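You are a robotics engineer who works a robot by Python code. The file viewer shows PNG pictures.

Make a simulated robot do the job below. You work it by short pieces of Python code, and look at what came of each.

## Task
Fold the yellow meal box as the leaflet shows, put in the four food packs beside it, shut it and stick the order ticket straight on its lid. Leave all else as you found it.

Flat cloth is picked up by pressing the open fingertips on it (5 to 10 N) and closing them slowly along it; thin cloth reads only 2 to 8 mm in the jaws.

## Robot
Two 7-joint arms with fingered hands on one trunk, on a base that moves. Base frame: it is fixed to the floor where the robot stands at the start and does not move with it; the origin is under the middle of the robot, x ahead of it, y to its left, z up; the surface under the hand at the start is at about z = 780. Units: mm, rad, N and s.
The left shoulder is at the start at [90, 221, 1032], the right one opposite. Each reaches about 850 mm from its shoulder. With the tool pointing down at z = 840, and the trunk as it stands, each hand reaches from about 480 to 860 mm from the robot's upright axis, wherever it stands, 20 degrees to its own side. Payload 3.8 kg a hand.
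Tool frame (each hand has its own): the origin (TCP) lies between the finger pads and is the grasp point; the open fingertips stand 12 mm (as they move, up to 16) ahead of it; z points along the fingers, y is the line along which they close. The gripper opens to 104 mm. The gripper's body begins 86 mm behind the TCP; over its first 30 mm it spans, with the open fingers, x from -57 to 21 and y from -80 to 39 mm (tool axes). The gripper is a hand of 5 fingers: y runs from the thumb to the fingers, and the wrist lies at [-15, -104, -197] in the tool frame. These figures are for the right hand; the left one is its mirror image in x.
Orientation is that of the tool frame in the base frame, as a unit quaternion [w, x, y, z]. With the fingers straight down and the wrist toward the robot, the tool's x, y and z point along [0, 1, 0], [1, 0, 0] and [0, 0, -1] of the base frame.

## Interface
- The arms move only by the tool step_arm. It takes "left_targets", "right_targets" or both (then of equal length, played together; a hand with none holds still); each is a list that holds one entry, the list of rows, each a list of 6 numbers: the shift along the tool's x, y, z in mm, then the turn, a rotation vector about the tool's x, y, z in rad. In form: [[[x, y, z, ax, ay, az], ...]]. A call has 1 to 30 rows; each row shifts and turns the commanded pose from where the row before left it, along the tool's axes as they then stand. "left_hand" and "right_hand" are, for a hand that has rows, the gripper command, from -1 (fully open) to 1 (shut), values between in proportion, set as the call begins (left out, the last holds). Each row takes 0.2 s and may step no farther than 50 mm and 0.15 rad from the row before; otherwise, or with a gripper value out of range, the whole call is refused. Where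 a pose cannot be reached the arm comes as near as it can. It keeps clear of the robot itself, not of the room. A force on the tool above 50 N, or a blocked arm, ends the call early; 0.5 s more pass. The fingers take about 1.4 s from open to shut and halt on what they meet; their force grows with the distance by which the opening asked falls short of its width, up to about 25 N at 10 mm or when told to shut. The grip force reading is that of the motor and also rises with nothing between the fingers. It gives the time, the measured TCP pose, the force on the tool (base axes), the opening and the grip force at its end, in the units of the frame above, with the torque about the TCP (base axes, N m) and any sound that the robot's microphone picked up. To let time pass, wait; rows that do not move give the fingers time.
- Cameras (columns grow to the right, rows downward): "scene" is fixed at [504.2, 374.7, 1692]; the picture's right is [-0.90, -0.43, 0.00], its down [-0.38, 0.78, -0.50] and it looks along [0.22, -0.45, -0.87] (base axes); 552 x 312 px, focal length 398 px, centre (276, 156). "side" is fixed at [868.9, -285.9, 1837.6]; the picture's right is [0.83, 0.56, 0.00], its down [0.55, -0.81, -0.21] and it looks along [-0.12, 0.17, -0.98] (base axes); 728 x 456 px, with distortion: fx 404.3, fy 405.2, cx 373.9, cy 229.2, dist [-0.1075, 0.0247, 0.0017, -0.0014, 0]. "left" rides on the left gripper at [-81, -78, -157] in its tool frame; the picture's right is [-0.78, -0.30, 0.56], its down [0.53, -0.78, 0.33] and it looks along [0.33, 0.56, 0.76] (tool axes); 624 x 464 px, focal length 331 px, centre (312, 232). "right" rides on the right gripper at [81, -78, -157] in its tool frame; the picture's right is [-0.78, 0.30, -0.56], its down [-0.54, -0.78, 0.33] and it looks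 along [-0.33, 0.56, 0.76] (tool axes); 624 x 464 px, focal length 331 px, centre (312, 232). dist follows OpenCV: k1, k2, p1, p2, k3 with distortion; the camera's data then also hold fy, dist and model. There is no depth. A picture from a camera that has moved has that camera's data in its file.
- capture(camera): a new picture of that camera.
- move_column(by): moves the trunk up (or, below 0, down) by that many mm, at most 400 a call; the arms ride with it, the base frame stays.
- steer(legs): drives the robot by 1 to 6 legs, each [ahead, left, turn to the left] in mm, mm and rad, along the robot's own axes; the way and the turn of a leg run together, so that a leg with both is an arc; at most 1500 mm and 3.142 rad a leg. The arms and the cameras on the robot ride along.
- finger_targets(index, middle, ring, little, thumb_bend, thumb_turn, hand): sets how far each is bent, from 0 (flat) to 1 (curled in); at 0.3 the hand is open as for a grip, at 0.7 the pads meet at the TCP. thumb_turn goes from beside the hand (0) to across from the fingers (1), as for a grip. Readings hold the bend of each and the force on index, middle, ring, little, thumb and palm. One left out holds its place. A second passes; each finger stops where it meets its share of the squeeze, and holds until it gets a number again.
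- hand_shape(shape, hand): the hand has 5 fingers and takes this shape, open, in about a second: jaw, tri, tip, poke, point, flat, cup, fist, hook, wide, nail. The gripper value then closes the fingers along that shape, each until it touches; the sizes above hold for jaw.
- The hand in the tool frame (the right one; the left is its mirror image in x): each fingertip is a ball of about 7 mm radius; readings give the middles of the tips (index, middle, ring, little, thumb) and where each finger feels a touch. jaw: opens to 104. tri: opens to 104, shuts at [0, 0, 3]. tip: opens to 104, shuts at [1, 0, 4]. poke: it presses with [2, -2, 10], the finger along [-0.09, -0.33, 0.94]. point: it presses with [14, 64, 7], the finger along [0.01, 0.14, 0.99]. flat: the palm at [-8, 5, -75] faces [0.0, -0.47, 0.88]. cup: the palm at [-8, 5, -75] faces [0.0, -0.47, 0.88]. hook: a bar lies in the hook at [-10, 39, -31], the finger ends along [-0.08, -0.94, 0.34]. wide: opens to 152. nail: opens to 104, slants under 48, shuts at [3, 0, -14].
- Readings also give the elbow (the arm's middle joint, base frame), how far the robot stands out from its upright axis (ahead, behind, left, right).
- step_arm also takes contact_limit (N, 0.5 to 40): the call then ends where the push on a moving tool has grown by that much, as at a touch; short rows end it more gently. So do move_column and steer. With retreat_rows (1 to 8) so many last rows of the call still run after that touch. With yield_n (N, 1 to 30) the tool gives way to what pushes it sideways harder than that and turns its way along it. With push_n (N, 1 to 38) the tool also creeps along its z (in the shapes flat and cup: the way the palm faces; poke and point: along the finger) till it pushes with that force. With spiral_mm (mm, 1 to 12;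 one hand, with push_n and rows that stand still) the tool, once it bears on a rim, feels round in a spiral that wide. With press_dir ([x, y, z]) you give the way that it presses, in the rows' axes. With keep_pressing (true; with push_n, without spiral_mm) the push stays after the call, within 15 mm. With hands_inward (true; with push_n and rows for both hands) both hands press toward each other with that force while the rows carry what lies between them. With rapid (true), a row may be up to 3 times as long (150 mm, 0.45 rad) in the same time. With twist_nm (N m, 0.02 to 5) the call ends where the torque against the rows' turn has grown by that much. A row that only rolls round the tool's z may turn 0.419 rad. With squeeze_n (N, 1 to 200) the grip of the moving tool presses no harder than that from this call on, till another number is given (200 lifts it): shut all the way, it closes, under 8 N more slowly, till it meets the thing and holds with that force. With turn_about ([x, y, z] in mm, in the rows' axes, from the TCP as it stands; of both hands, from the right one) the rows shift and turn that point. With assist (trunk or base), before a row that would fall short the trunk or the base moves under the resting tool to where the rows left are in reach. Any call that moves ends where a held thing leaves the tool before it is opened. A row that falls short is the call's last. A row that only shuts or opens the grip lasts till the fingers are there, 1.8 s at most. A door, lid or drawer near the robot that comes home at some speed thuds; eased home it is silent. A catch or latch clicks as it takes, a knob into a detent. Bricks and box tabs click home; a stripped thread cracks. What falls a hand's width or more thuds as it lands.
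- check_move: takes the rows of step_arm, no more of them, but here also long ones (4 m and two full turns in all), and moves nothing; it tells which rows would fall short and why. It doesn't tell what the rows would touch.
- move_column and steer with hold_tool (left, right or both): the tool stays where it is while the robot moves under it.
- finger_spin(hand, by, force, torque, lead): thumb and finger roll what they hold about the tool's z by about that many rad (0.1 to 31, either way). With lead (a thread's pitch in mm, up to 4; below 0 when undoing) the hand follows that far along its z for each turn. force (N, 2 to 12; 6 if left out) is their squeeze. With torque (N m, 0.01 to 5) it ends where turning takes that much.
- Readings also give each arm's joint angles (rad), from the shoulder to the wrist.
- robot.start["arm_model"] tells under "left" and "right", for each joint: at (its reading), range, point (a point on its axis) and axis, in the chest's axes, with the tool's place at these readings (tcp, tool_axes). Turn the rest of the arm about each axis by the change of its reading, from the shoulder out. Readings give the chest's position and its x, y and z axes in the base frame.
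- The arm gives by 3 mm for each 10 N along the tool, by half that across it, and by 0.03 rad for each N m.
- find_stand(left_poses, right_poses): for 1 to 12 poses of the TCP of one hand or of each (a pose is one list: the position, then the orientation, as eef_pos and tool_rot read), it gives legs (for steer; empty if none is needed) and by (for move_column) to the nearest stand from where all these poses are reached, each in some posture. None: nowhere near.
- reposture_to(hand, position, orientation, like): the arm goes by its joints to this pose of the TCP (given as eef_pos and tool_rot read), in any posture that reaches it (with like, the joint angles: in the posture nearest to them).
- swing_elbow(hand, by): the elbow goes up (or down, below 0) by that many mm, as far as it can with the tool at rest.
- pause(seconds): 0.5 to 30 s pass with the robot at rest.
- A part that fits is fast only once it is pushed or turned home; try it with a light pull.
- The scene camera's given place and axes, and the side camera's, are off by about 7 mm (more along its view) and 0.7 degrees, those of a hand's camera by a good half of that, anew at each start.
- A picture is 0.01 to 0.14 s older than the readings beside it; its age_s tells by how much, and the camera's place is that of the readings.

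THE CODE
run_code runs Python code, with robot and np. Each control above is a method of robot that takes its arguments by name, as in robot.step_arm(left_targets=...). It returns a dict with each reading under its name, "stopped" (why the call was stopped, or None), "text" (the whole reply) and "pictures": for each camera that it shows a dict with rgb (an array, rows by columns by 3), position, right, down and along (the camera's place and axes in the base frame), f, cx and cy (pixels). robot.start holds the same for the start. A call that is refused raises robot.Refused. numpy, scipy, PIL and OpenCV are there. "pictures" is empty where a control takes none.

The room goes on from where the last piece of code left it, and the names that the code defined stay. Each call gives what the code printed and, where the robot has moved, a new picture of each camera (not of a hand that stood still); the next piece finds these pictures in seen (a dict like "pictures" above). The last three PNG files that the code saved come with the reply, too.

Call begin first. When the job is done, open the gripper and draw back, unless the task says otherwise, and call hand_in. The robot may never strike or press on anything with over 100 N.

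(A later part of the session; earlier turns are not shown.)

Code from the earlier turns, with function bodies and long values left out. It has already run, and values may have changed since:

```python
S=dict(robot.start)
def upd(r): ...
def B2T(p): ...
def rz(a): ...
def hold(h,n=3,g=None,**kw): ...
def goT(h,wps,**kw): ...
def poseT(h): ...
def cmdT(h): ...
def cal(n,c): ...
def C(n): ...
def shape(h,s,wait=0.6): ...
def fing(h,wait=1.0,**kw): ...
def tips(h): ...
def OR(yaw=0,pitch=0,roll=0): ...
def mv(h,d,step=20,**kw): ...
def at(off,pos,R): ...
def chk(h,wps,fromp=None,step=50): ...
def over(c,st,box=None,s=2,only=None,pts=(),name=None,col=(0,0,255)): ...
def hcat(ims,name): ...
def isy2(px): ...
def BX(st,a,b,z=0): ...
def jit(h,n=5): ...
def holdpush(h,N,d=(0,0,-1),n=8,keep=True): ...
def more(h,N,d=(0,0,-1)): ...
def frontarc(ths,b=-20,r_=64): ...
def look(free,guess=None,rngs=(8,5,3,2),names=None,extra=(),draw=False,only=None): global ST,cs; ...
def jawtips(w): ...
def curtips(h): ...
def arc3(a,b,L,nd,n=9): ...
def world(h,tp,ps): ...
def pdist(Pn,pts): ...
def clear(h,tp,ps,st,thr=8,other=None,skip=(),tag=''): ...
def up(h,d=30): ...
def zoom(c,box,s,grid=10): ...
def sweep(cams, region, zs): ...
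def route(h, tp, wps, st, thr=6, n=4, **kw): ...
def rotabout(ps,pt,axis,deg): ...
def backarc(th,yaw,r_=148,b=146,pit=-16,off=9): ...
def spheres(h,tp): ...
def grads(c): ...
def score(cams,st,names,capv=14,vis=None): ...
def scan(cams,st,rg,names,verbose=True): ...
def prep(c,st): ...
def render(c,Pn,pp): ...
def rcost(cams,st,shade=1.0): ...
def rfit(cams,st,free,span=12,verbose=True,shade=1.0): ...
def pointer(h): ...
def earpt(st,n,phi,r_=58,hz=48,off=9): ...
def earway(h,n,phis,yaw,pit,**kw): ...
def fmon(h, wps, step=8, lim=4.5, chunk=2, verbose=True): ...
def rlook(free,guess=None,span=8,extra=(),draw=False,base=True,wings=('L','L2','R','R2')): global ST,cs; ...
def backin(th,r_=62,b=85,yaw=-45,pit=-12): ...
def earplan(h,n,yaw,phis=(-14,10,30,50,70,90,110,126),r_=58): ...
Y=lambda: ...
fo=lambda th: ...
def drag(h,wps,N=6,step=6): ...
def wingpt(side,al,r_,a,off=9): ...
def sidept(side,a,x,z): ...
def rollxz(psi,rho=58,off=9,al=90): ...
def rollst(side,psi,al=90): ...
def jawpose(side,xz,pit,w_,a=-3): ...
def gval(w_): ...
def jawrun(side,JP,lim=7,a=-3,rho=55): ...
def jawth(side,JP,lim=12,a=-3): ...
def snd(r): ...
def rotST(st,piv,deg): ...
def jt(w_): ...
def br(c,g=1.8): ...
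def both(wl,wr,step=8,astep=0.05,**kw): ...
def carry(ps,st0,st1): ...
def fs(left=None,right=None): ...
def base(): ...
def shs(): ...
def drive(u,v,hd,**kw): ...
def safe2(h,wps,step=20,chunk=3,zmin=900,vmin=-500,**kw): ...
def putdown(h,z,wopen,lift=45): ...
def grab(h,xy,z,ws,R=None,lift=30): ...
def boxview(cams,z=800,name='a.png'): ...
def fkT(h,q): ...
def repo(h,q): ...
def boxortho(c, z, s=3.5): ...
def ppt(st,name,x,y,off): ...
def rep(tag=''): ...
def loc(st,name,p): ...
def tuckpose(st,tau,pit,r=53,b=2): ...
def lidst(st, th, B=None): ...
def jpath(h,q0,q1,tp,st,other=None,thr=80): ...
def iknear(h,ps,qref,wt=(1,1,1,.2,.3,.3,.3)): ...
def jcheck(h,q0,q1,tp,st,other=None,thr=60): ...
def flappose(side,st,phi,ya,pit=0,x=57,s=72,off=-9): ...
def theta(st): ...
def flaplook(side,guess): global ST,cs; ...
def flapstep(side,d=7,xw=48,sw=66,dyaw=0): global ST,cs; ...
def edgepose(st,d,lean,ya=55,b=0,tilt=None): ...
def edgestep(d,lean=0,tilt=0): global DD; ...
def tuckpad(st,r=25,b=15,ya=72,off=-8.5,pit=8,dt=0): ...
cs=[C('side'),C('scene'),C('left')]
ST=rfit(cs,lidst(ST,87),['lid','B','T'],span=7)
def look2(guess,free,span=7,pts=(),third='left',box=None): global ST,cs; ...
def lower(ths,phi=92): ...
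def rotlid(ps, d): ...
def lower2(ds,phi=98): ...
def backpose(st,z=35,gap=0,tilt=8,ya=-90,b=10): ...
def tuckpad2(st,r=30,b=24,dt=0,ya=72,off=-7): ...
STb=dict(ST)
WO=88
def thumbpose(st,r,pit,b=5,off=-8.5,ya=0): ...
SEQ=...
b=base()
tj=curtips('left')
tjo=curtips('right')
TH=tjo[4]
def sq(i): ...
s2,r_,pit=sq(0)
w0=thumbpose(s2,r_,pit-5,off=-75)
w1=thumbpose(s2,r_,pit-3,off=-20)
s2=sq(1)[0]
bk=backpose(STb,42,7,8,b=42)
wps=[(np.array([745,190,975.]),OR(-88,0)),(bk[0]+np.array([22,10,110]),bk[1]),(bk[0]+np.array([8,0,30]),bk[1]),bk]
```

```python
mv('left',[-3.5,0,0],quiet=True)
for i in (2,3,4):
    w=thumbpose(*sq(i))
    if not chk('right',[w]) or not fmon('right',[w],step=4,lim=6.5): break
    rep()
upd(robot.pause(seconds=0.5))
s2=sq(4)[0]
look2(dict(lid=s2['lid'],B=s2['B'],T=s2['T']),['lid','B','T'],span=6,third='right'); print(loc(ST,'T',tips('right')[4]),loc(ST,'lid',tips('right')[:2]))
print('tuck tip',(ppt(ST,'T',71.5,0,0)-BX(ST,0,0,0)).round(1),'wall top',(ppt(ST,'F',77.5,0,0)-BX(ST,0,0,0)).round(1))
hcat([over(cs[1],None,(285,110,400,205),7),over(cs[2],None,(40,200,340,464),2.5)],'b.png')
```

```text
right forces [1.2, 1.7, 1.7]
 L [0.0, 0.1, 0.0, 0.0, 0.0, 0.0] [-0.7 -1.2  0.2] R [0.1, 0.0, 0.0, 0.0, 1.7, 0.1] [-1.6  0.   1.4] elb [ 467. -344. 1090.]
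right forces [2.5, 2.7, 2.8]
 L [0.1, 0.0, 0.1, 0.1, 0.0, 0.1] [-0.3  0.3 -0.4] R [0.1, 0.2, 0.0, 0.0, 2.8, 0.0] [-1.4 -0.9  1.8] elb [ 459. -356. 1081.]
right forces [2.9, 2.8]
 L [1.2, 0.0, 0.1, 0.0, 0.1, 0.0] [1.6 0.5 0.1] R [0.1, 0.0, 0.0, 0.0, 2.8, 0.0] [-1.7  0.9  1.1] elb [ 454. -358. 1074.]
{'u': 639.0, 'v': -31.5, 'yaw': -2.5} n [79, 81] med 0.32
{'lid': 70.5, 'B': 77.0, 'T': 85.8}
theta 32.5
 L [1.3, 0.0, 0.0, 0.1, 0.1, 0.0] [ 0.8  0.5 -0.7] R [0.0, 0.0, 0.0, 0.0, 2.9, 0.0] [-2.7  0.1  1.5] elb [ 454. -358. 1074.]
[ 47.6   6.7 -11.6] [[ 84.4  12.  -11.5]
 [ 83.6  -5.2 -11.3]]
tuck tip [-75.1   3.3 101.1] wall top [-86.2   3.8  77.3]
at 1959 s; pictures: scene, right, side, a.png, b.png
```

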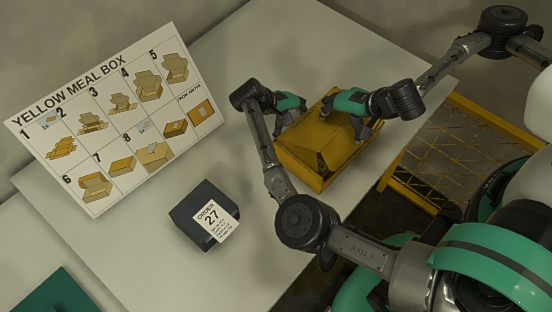

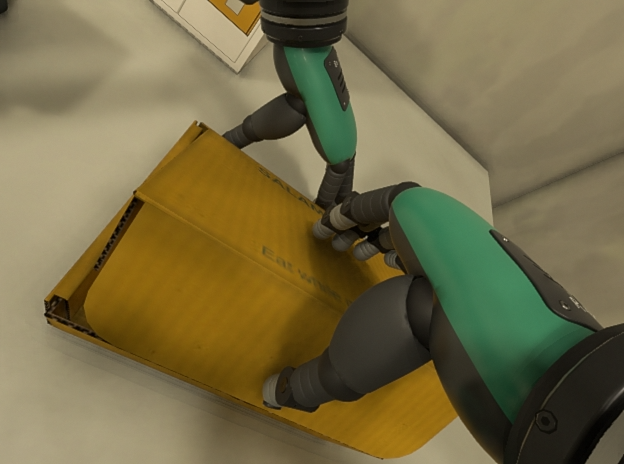

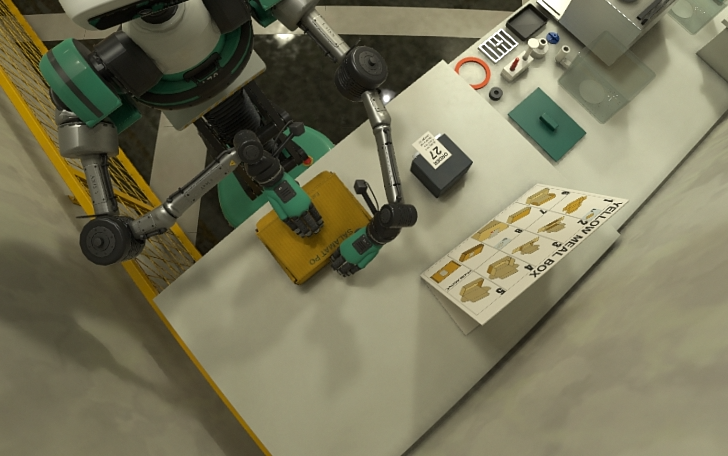

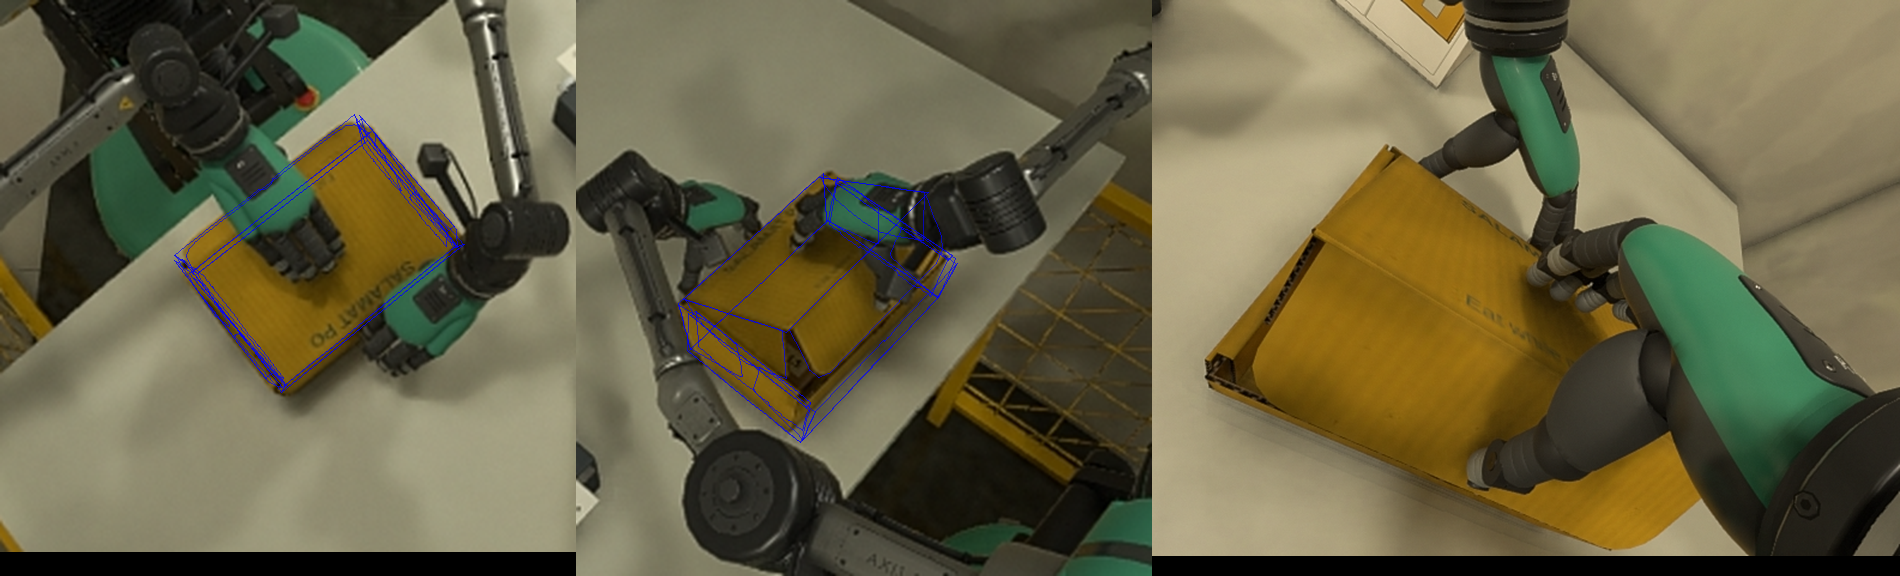

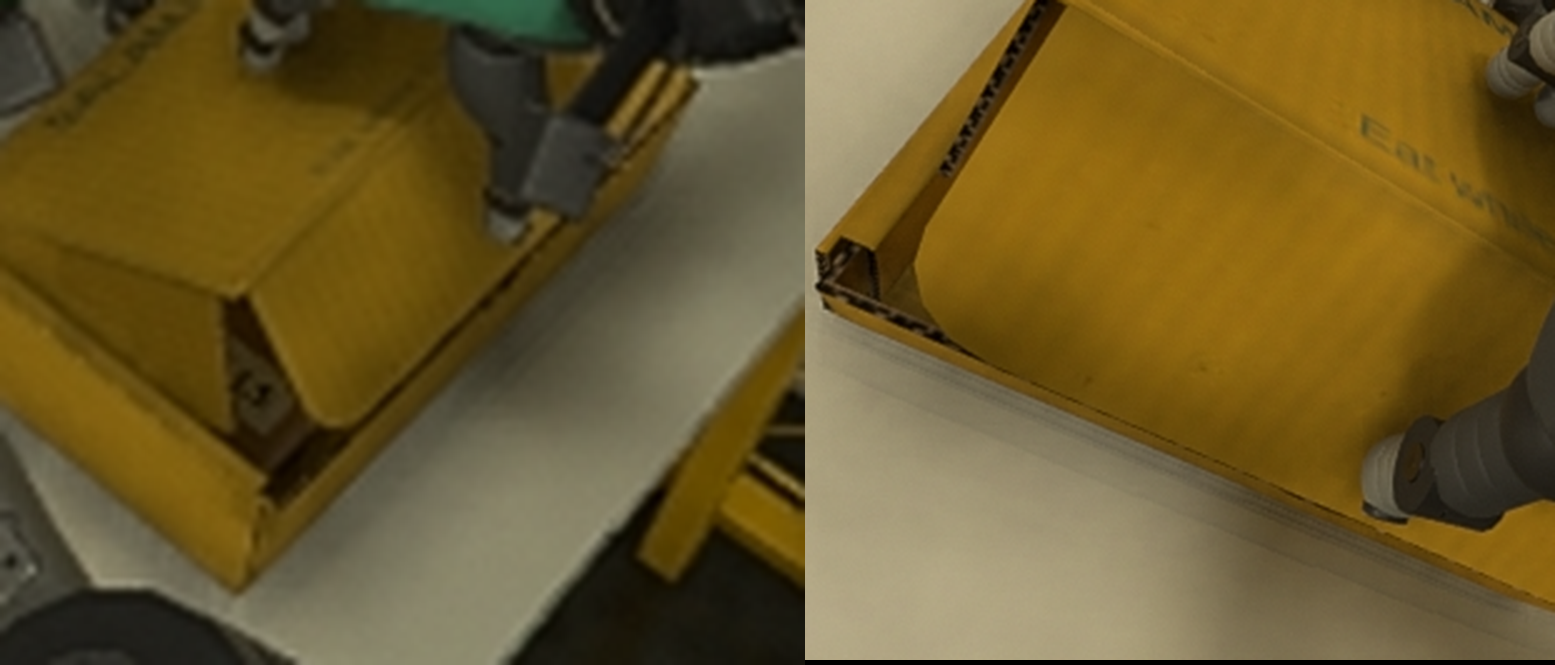

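```python
g=dict(ST,u=648,v=-32.5,yaw=-2.6,B=85,lid=62,T=85,F=85.5)
g=rfit(cs,g,['u','v','yaw','F','lid','B','T'],span=4)
print(theta(g),'tuck tip',(ppt(g,'T',71.5,0,0)-BX(g,0,0,0)).round(1),'wall top',(ppt(g,'F',77.5,0,0)-BX(g,0,0,0)).round(1)); print(loc(g,'T',tips('right')[4]),loc(g,'lid',tips('right')[:2]),loc(g,'B',tips('left')[[0,4]]))
hcat([over(cs[1],g,(265,100,400,205),6),over(cs[2],g,(20,100,420,464),2.0)],'b.png')
```

```text
{'u': 653.2, 'v': -32.9, 'yaw': -3.0, 'F': 85.2, 'lid': 57.7, 'B': 89.0, 'T': 85.5}
33.370000000000005 tuck tip [-90.8   4.8 106. ] wall top [-86.9   4.6  77.2]
[50.8  6.7 -7.9] [[82.1 13.  -9.4]
 [81.2 -4.2 -9.3]] [[ 40.8 -16.3  -5.5]
 [ 40.8 101.9  -9.5]]
at 1959 s; pictures: b.png
```

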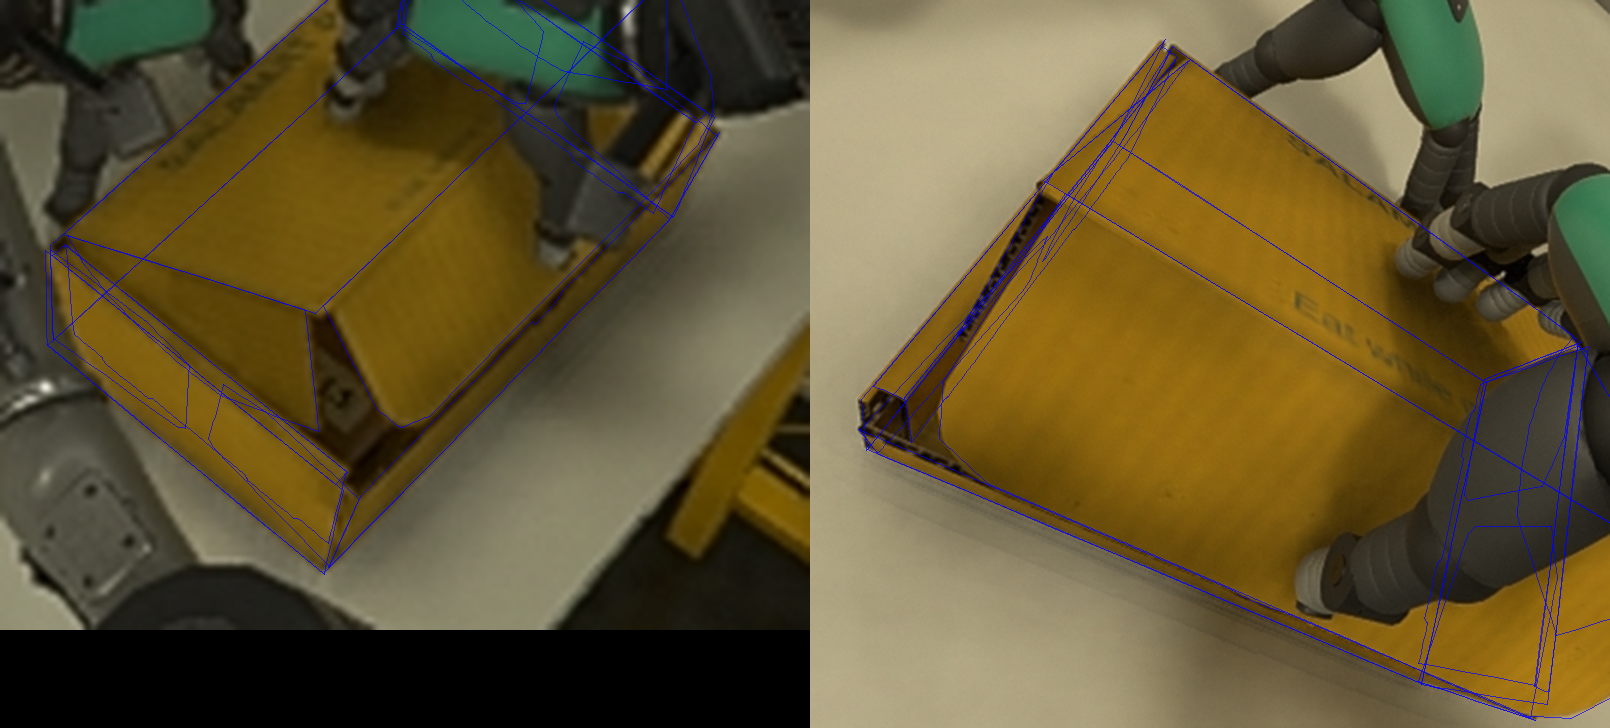

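```python
ST=g; STc=dict(g); pc=cmdT('right'); w_now=thumbpose(STc,50.8,-3,b=6.7)
DLT=(pc[0]+pc[1]@TH)-(w_now[0]+w_now[1]@TH); print(DLT)
def tp(th,ta,pit,B=88.5,r=50):
    w=thumbpose(dict(lidst(STc,th,B),T=ta),r,pit,b=6.7); return (w[0]+DLT,w[1])
for th,ta in ((30.5,91),(27.5,95.5),(22,96.5)):
    s2=dict(lidst(STc,th,88.5),T=ta); print((ppt(s2,'T',71.5,0,0)-BX(s2,0,0,0)).round(1))
wps=[tp(30.5,91,-5),tp(27.5,95.5,-7.5)]
if chk('right',wps): fmon('right',wps,step=3,lim=6.5)
upd(robot.pause(seconds=0.6)); rep()
def look3(guess,span=3):
    global ST,cs
    cs=[C('side'),C('scene'),C('right')]
    ST=g=rfit(cs,dict(ST,**guess),['u','v','yaw','F','lid','B','T'],span=span)
    print(round(theta(g),1),'tuck tip',(ppt(g,'T',71.5,0,0)-BX(g,0,0,0)).round(1),'wall top',(ppt(g,'F',77.5,0,0)-BX(g,0,0,0)).round(1)); print(loc(g,'T',tips('right')[4]),loc(g,'lid',tips('right')[:2]))
    hcat([over(cs[1],g,(265,100,400,205),6),over(cs[2],g,(20,100,420,464),2.0)],'a.png')
    hcat([over(cs[1],None,(265,100,400,205),6),over(cs[2],None,(20,220,420,464),2.6)],'b.png')
look3(dict(lid=lidst(STc,28,89)['lid'],B=89,T=94))
```

```text
[ 0.25 -1.93 -3.1 ]
[-85.7   4.6  93.7]
[-81.2   4.3  82.5]
[-79.7   4.2  66.5]
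right forces [3.3, 3.4, 3.2, 3.0]
 L [1.7, 0.0, 0.0, 0.0, 0.0, 0.0] [1.8 1.4 0. ] R [1.0, 1.2, 0.1, 0.0, 2.9, 0.1] [-2.9  1.   3.3] elb [ 453. -356. 1069.]
{'u': 652.9, 'v': -32.6, 'yaw': -3.0, 'F': 84.4, 'lid': 64.3, 'B': 89.0, 'T': 95.4}
26.7 tuck tip [-82.    4.3  80.2] wall top [-87.9   4.6  77.1]
[48.3  7.  -8.1] [[71.3 12.9 -8.1]
 [71.5 -3.8 -8.5]]
at 1963 s; pictures: scene, right, side, a.png, b.png
```

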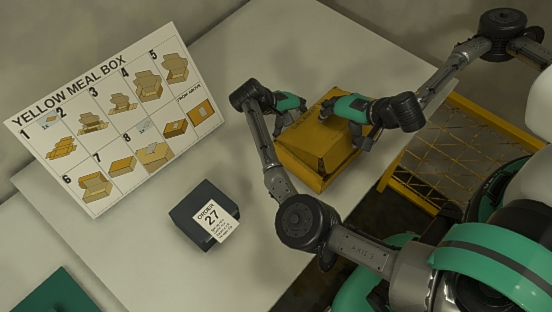

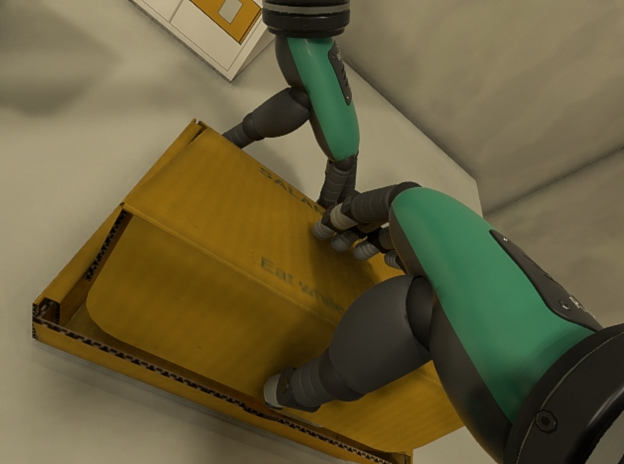

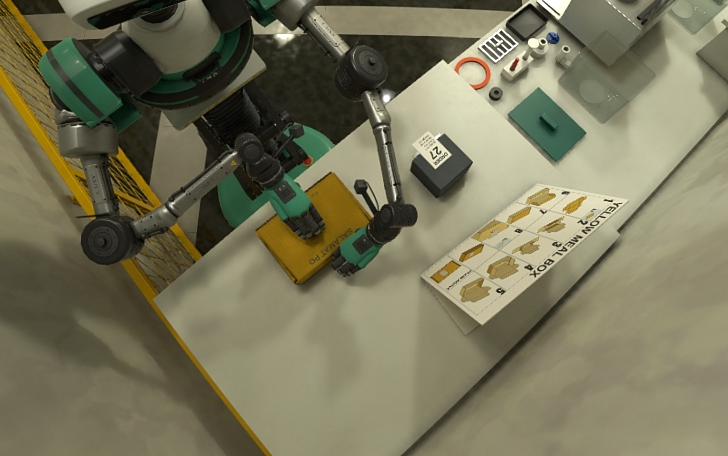

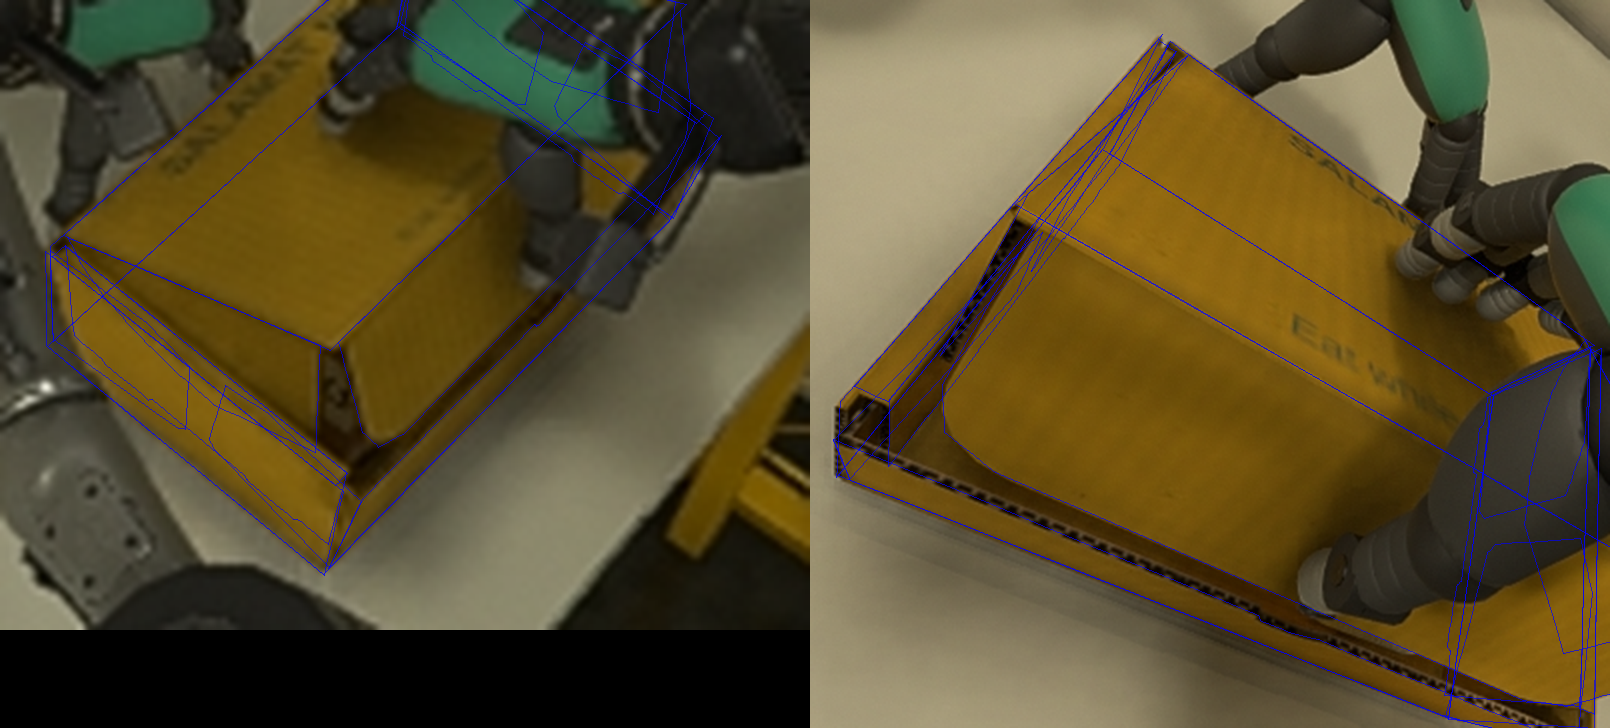

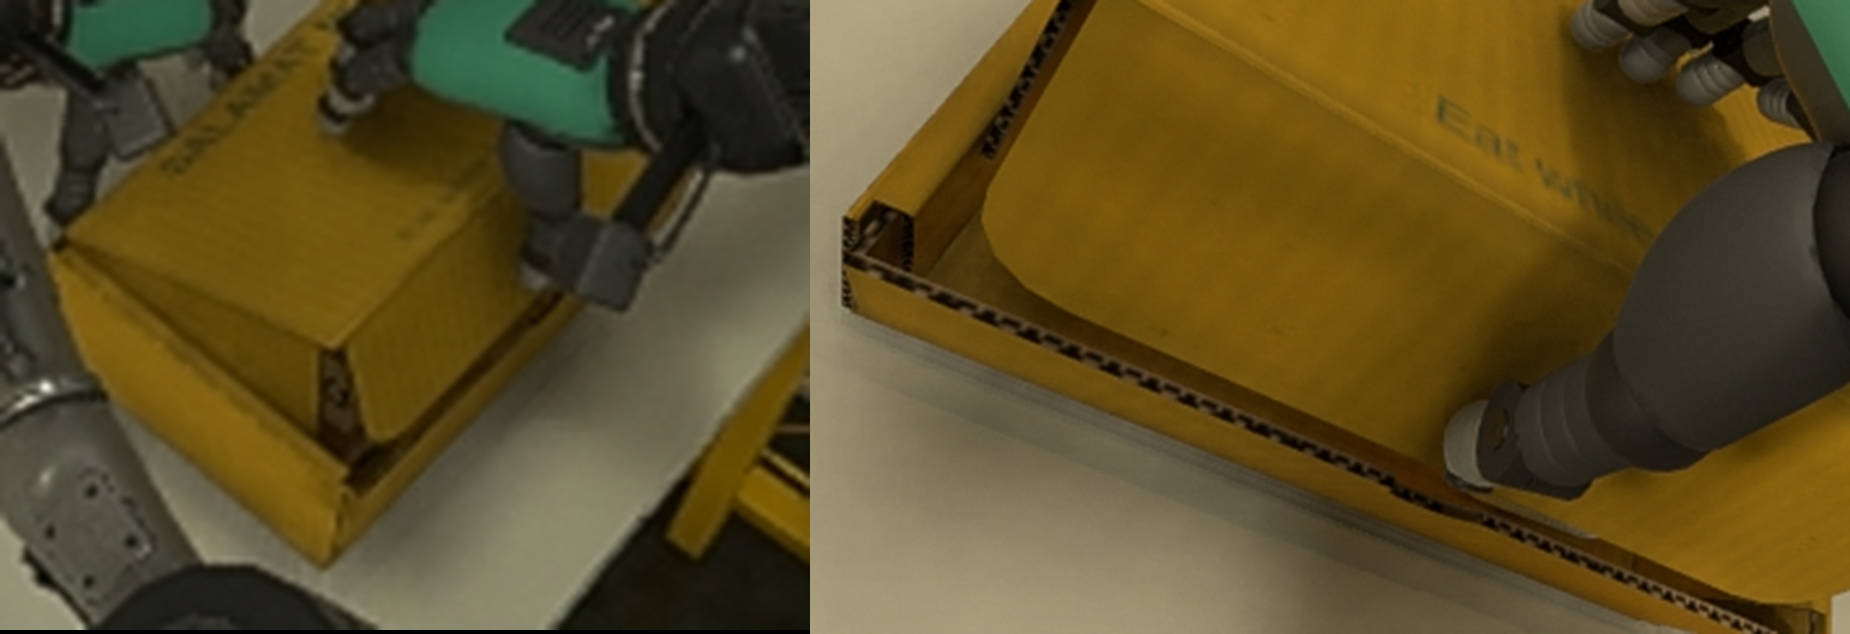

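```python
STd=dict(ST); HN=ppt(STd,'lid',0,0,0); AX=rz(STd['yaw'])@np.array([0,1.,0]); pr0=cmdT('right')
wps=[rotlid(pr0,2.5),rotlid(pr0,5)]
if chk('right',wps): fmon('right',wps,step=3,lim=6.5)
upd(robot.pause(seconds=0.6)); rep(); print(S['right_bend'])
look3(dict(lid=ST['lid']+5))
```

```text
right forces [3.0, 2.8]
 L [1.9, 0.0, 0.1, 0.1, 0.1, 0.0] [ 1.7  0.3 -0.6] R [0.7, 0.8, 0.0, 0.2, 2.8, 0.0] [-3.3  0.9  2.6] elb [ 446. -363. 1060.]
[0.35, 0.36, 0.36, 0.38, 0.36, 0.98]
{'u': 652.9, 'v': -32.6, 'yaw': -2.9, 'F': 84.4, 'lid': 69.4, 'B': 88.7, 'T': 102.8}
21.9 tuck tip [-72.2   3.7  64.5] wall top [-87.9   4.5  77.1]
[ 48.8   6.7 -13.9] [[70.6 12.7 -8.4]
 [71.5 -3.9 -6.8]]
at 1965 s; pictures: scene, right, side, a.png, b.png
```

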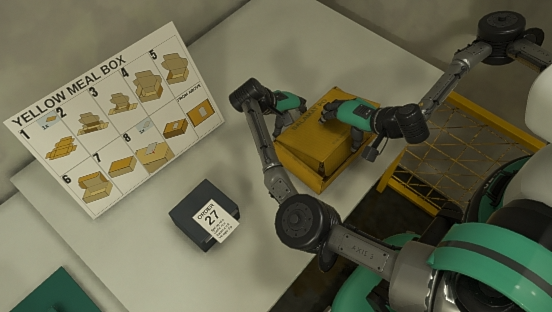

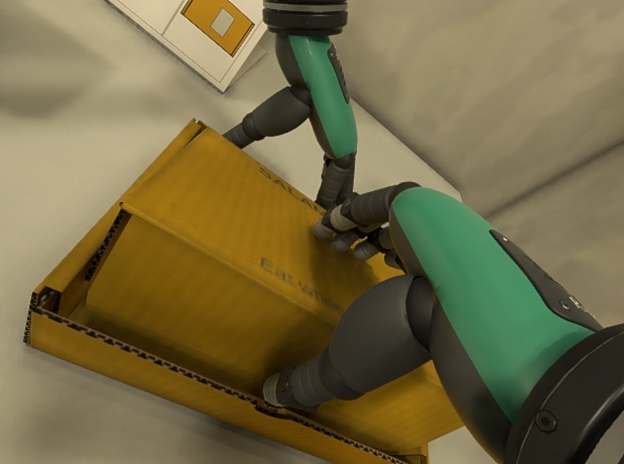

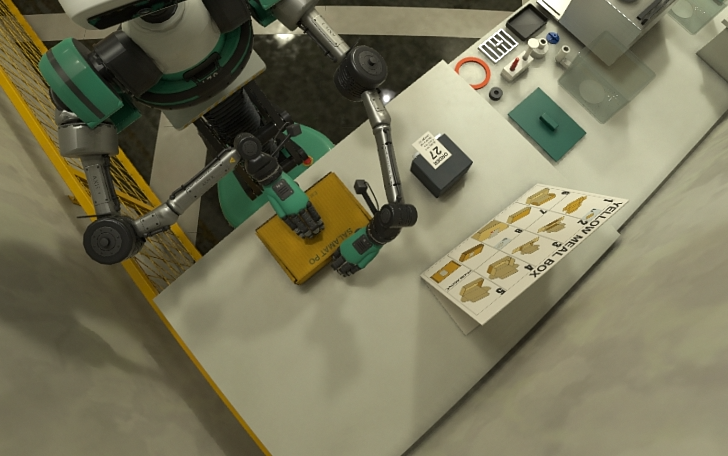

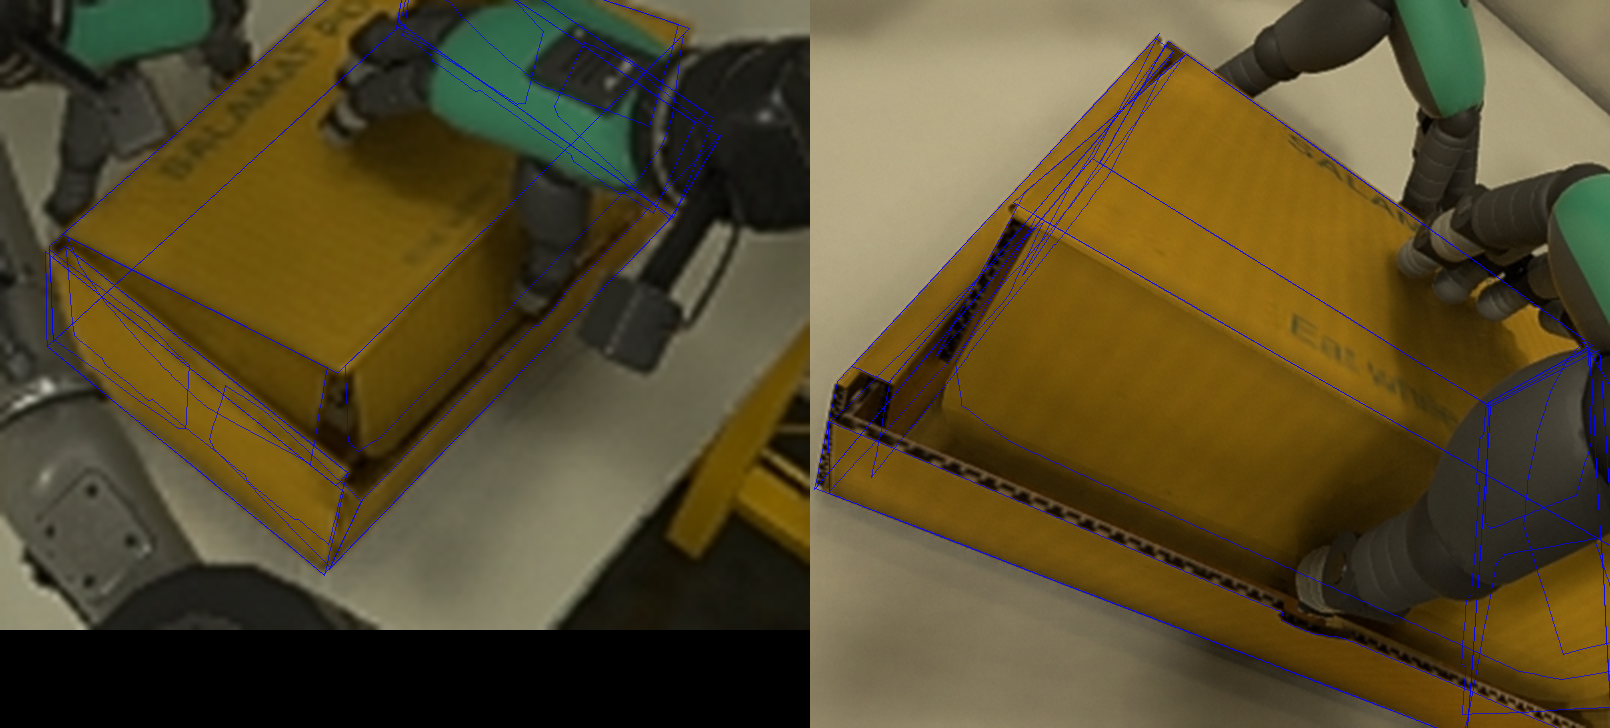

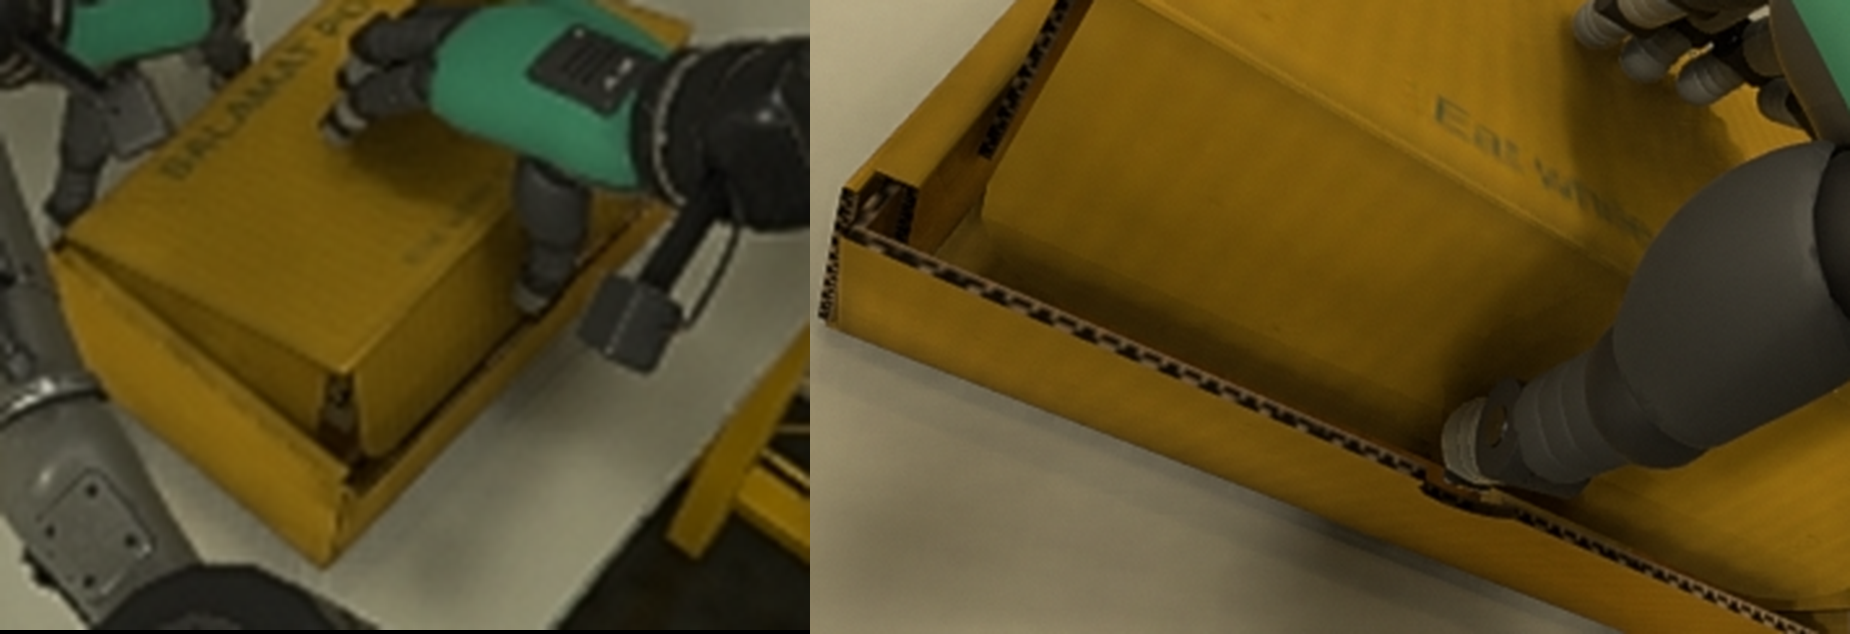

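```python
p,R=cmdT('right'); tth=p+R@TH
w=rotabout((p,R),tth,AX,2.0); goT('right',[w],step=3); rep()
fing('right',thumb_bend=0.2,wait=0.6); rep()
look3(dict(lid=ST['lid']+1,T=93))
tcur=curtips('right'); FM=tcur[1]; print(tcur, loc(ST,'lid',tips('right')))
```

```text
R T[621.8 -23.9 884.8] F[-1.9 -0.6  3.7] ff[1.3, 2.7, 0.0, 0.0, 2.4, 0.0] err[0.4 2.4 2.8] ae0.4 elb[ 450. -361. 1060.] [[5.8, 49.6, 8.3], [-12.1, 51.9, 10.5], None, None, [0.2, -46.2, 5.7]]
 L [1.3, 0.1, 0.0, 0.0, 0.0, 0.0] [ 1.6 -0.4  0.4] R [1.3, 2.7, 0.0, 0.0, 2.4, 0.0] [-1.9 -0.6  3.7] elb [ 450. -361. 1060.]
right [0.35, 0.36, 0.36, 0.39, 0.25, 0.97] [[6.0, 52.2, 3.4], [-11.5, 52.8, 3.0], [-27.7, 51.4, 1.3], [-41.9, 47.6, -15.4], [-2.7, -66.9, -2.1]]
 L [1.4, 0.0, 0.0, 0.0, 0.0, 0.0] [ 1.8  0.2 -1. ] R [1.5, 1.1, 0.0, 0.0, 0.0, 0.0] [ 0.1 -0.9  2.9] elb [ 450. -362. 1060.]
{'u': 653.0, 'v': -32.6, 'yaw': -2.8, 'F': 84.3, 'lid': 70.4, 'B': 88.7, 'T': 99.2}
20.9 tuck tip [-76.4   3.8  62.6] wall top [-88.1   4.4  77.1]
[ 45.8   4.4 -27.2] [[69.5 12.7 -7.8]
 [69.3 -4.8 -8.5]]
[[  6.   52.2   3.4]
 [-11.5  52.8   3. ]
 [-27.7  51.4   1.3]
 [-41.9  47.6 -15.4]
 [ -2.7 -66.9  -2.1]] [[ 69.5  12.7  -7.8]
 [ 69.3  -4.8  -8.5]
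 [ 71.4 -21.   -9.2]
 [ 83.4 -35.2 -21.4]
 [174.    4.4  49.6]]
at 1968 s; pictures: scene, right, side, a.png, b.png
```

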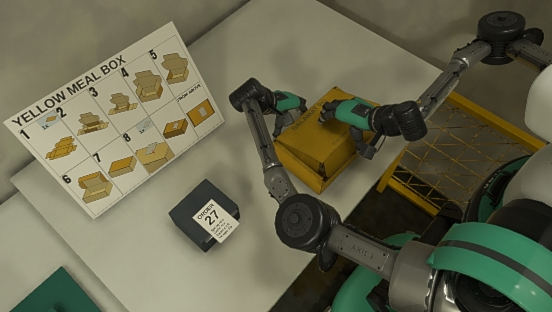

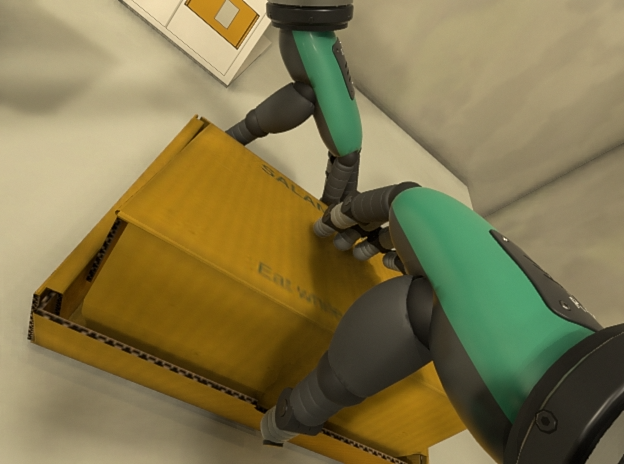

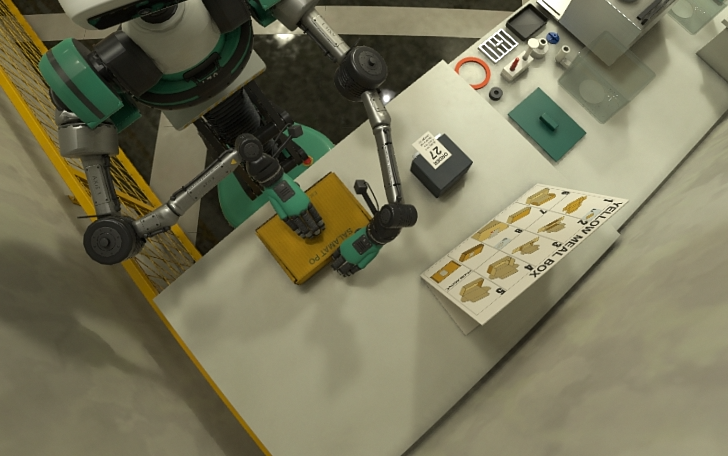

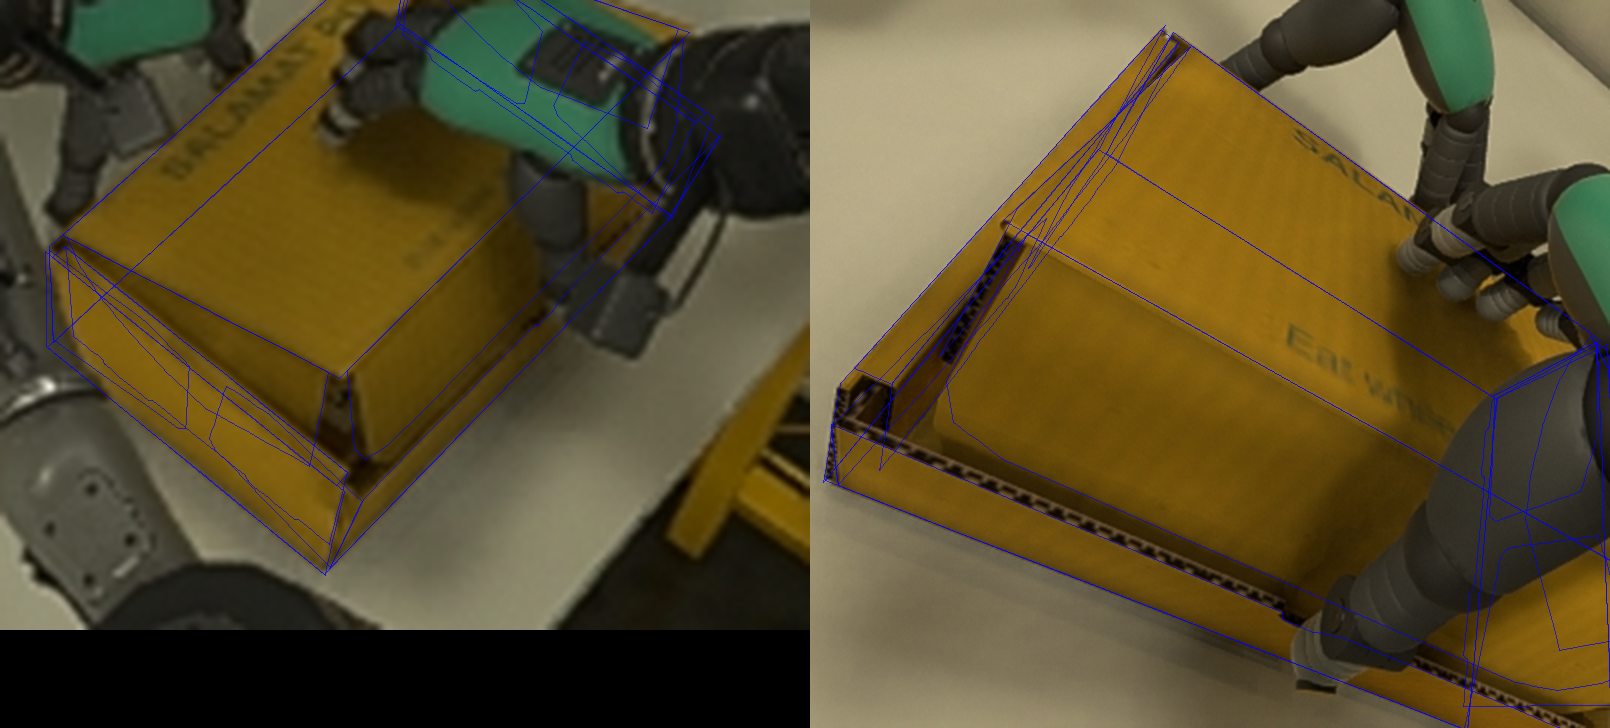

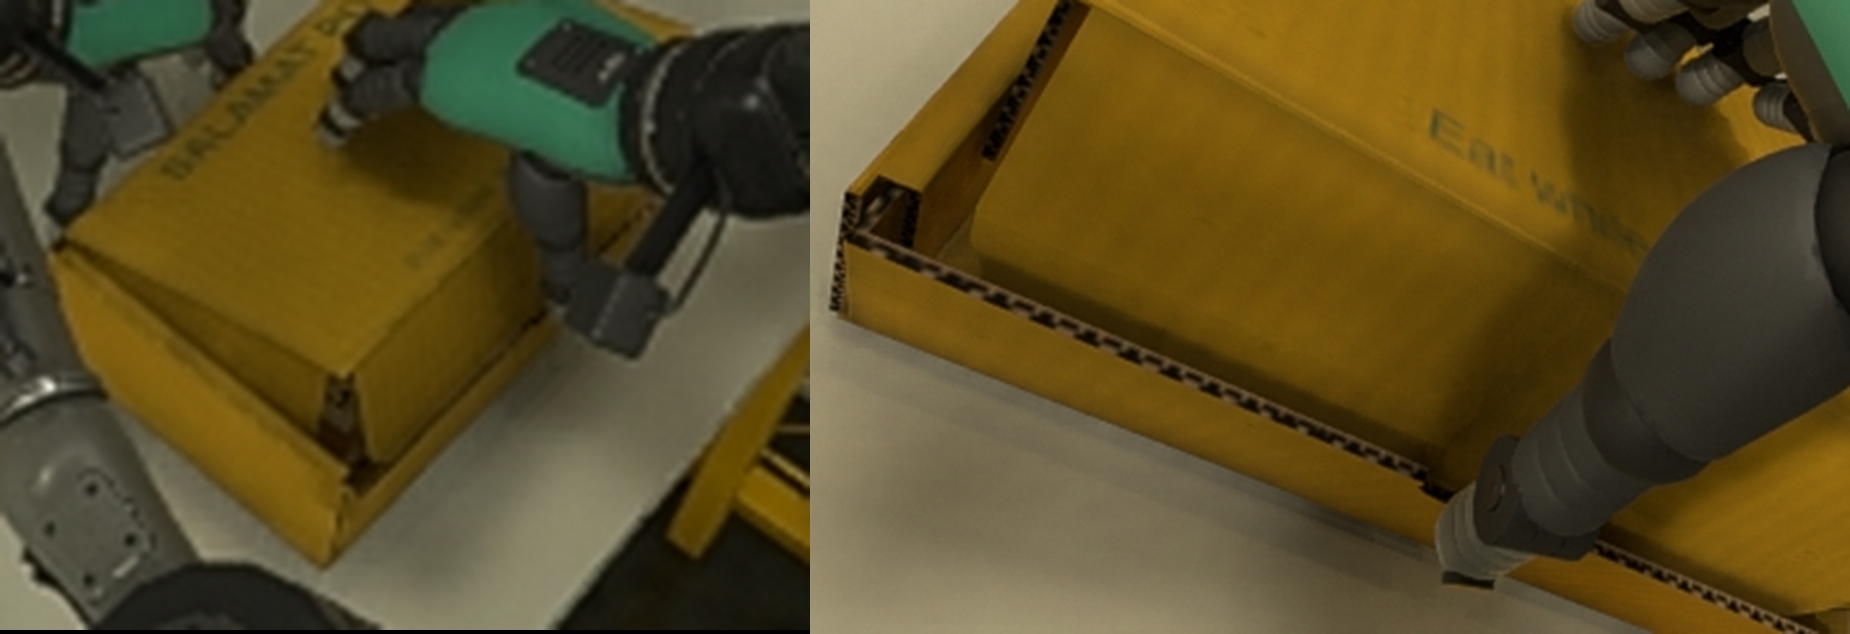

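```python
STe=dict(ST); pc=cmdT('right'); FMc=tcur[1]
D0=(pc[0]+pc[1]@FMc)-ppt(STe,'lid',69.3,-4.8,-8.5); print(D0)
def lidpress(th,pit,s=70): 
    return at(FMc,ppt(lidst(STe,th),'lid',s,-4.8,-8.5)+D0,rz(STe['yaw'])@OR(0,pit))
for th,pit in ((16,-4),(11,1),(6,5),(2,8),(-1,9),(-4,9)):
    w=lidpress(th,pit)
    clear('right',tcur,w,lidst(STe,max(th,0)),thr=12,skip=('lid',),other=('left',tj,poseT('left')))
    if not chk('right',[w]): break
    r=goT('right',[w],step=3,quiet=True); s_=snd(r); r=upd(robot.pause(seconds=0.5)); F=B2T(r['right_mean force'])
    print(th,F.round(1),r['right_finger forces'],'L',r['left_finger forces'][0],s_,snd(r),'finger z',(tips('right')[1][2]-781).round(1))
    if F[2]>9: break
look3(dict(lid=lidst(ST,0.5)['lid'],T=85))
```

```text
[-0.12 -2.15 -2.5 ]
 r reach 348 
16 [ 1.3 -0.1  3.8] [0.8, 3.3, 0.0, 0.1, 0.1, 0.1] L 1.4 [] [] finger z 104.9
 r reach 358 
11 [1.3 0.3 2.8] [0.4, 2.4, 0.0, 0.0, 0.0, 0.1] L 0.4 [] [] finger z 98.6
 r reach 368 
6 [1.3 0.2 2.9] [0.0, 3.4, 0.0, 0.0, 0.0, 0.0] L 0.0 [] [] finger z 95.2
 r reach 376 
2 [ 0.8 -1.2  3.1] [0.0, 3.2, 0.0, 0.0, 0.0, 0.0] L 0.0 [] [] finger z 88.8
 r reach 379 
-1 [ 0.2 -0.9  5.9] [2.1, 4.1, 0.0, 0.1, 0.0, 0.0] L 0.0 [] [] finger z 87.0
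 r reach 380 
-4 [-0.1 -0.4 10.6] [3.0, 7.6, 0.1, 0.0, 0.0, 0.0] L 0.0 [] [] finger z 86.8
{'u': 653.4, 'v': -32.9, 'yaw': -2.7, 'F': 84.2, 'lid': 90.6, 'B': 91.0, 'T': 91.0}
-1.6 tuck tip [-71.9   3.4   1.7] wall top [-88.3   4.2  77.1]
[-35.7   4.7 -28. ] [[ 67.8  12.4  -9.7]
 [ 66.   -4.2 -11.2]]
at 1975 s; pictures: scene, right, side, a.png, b.png
```

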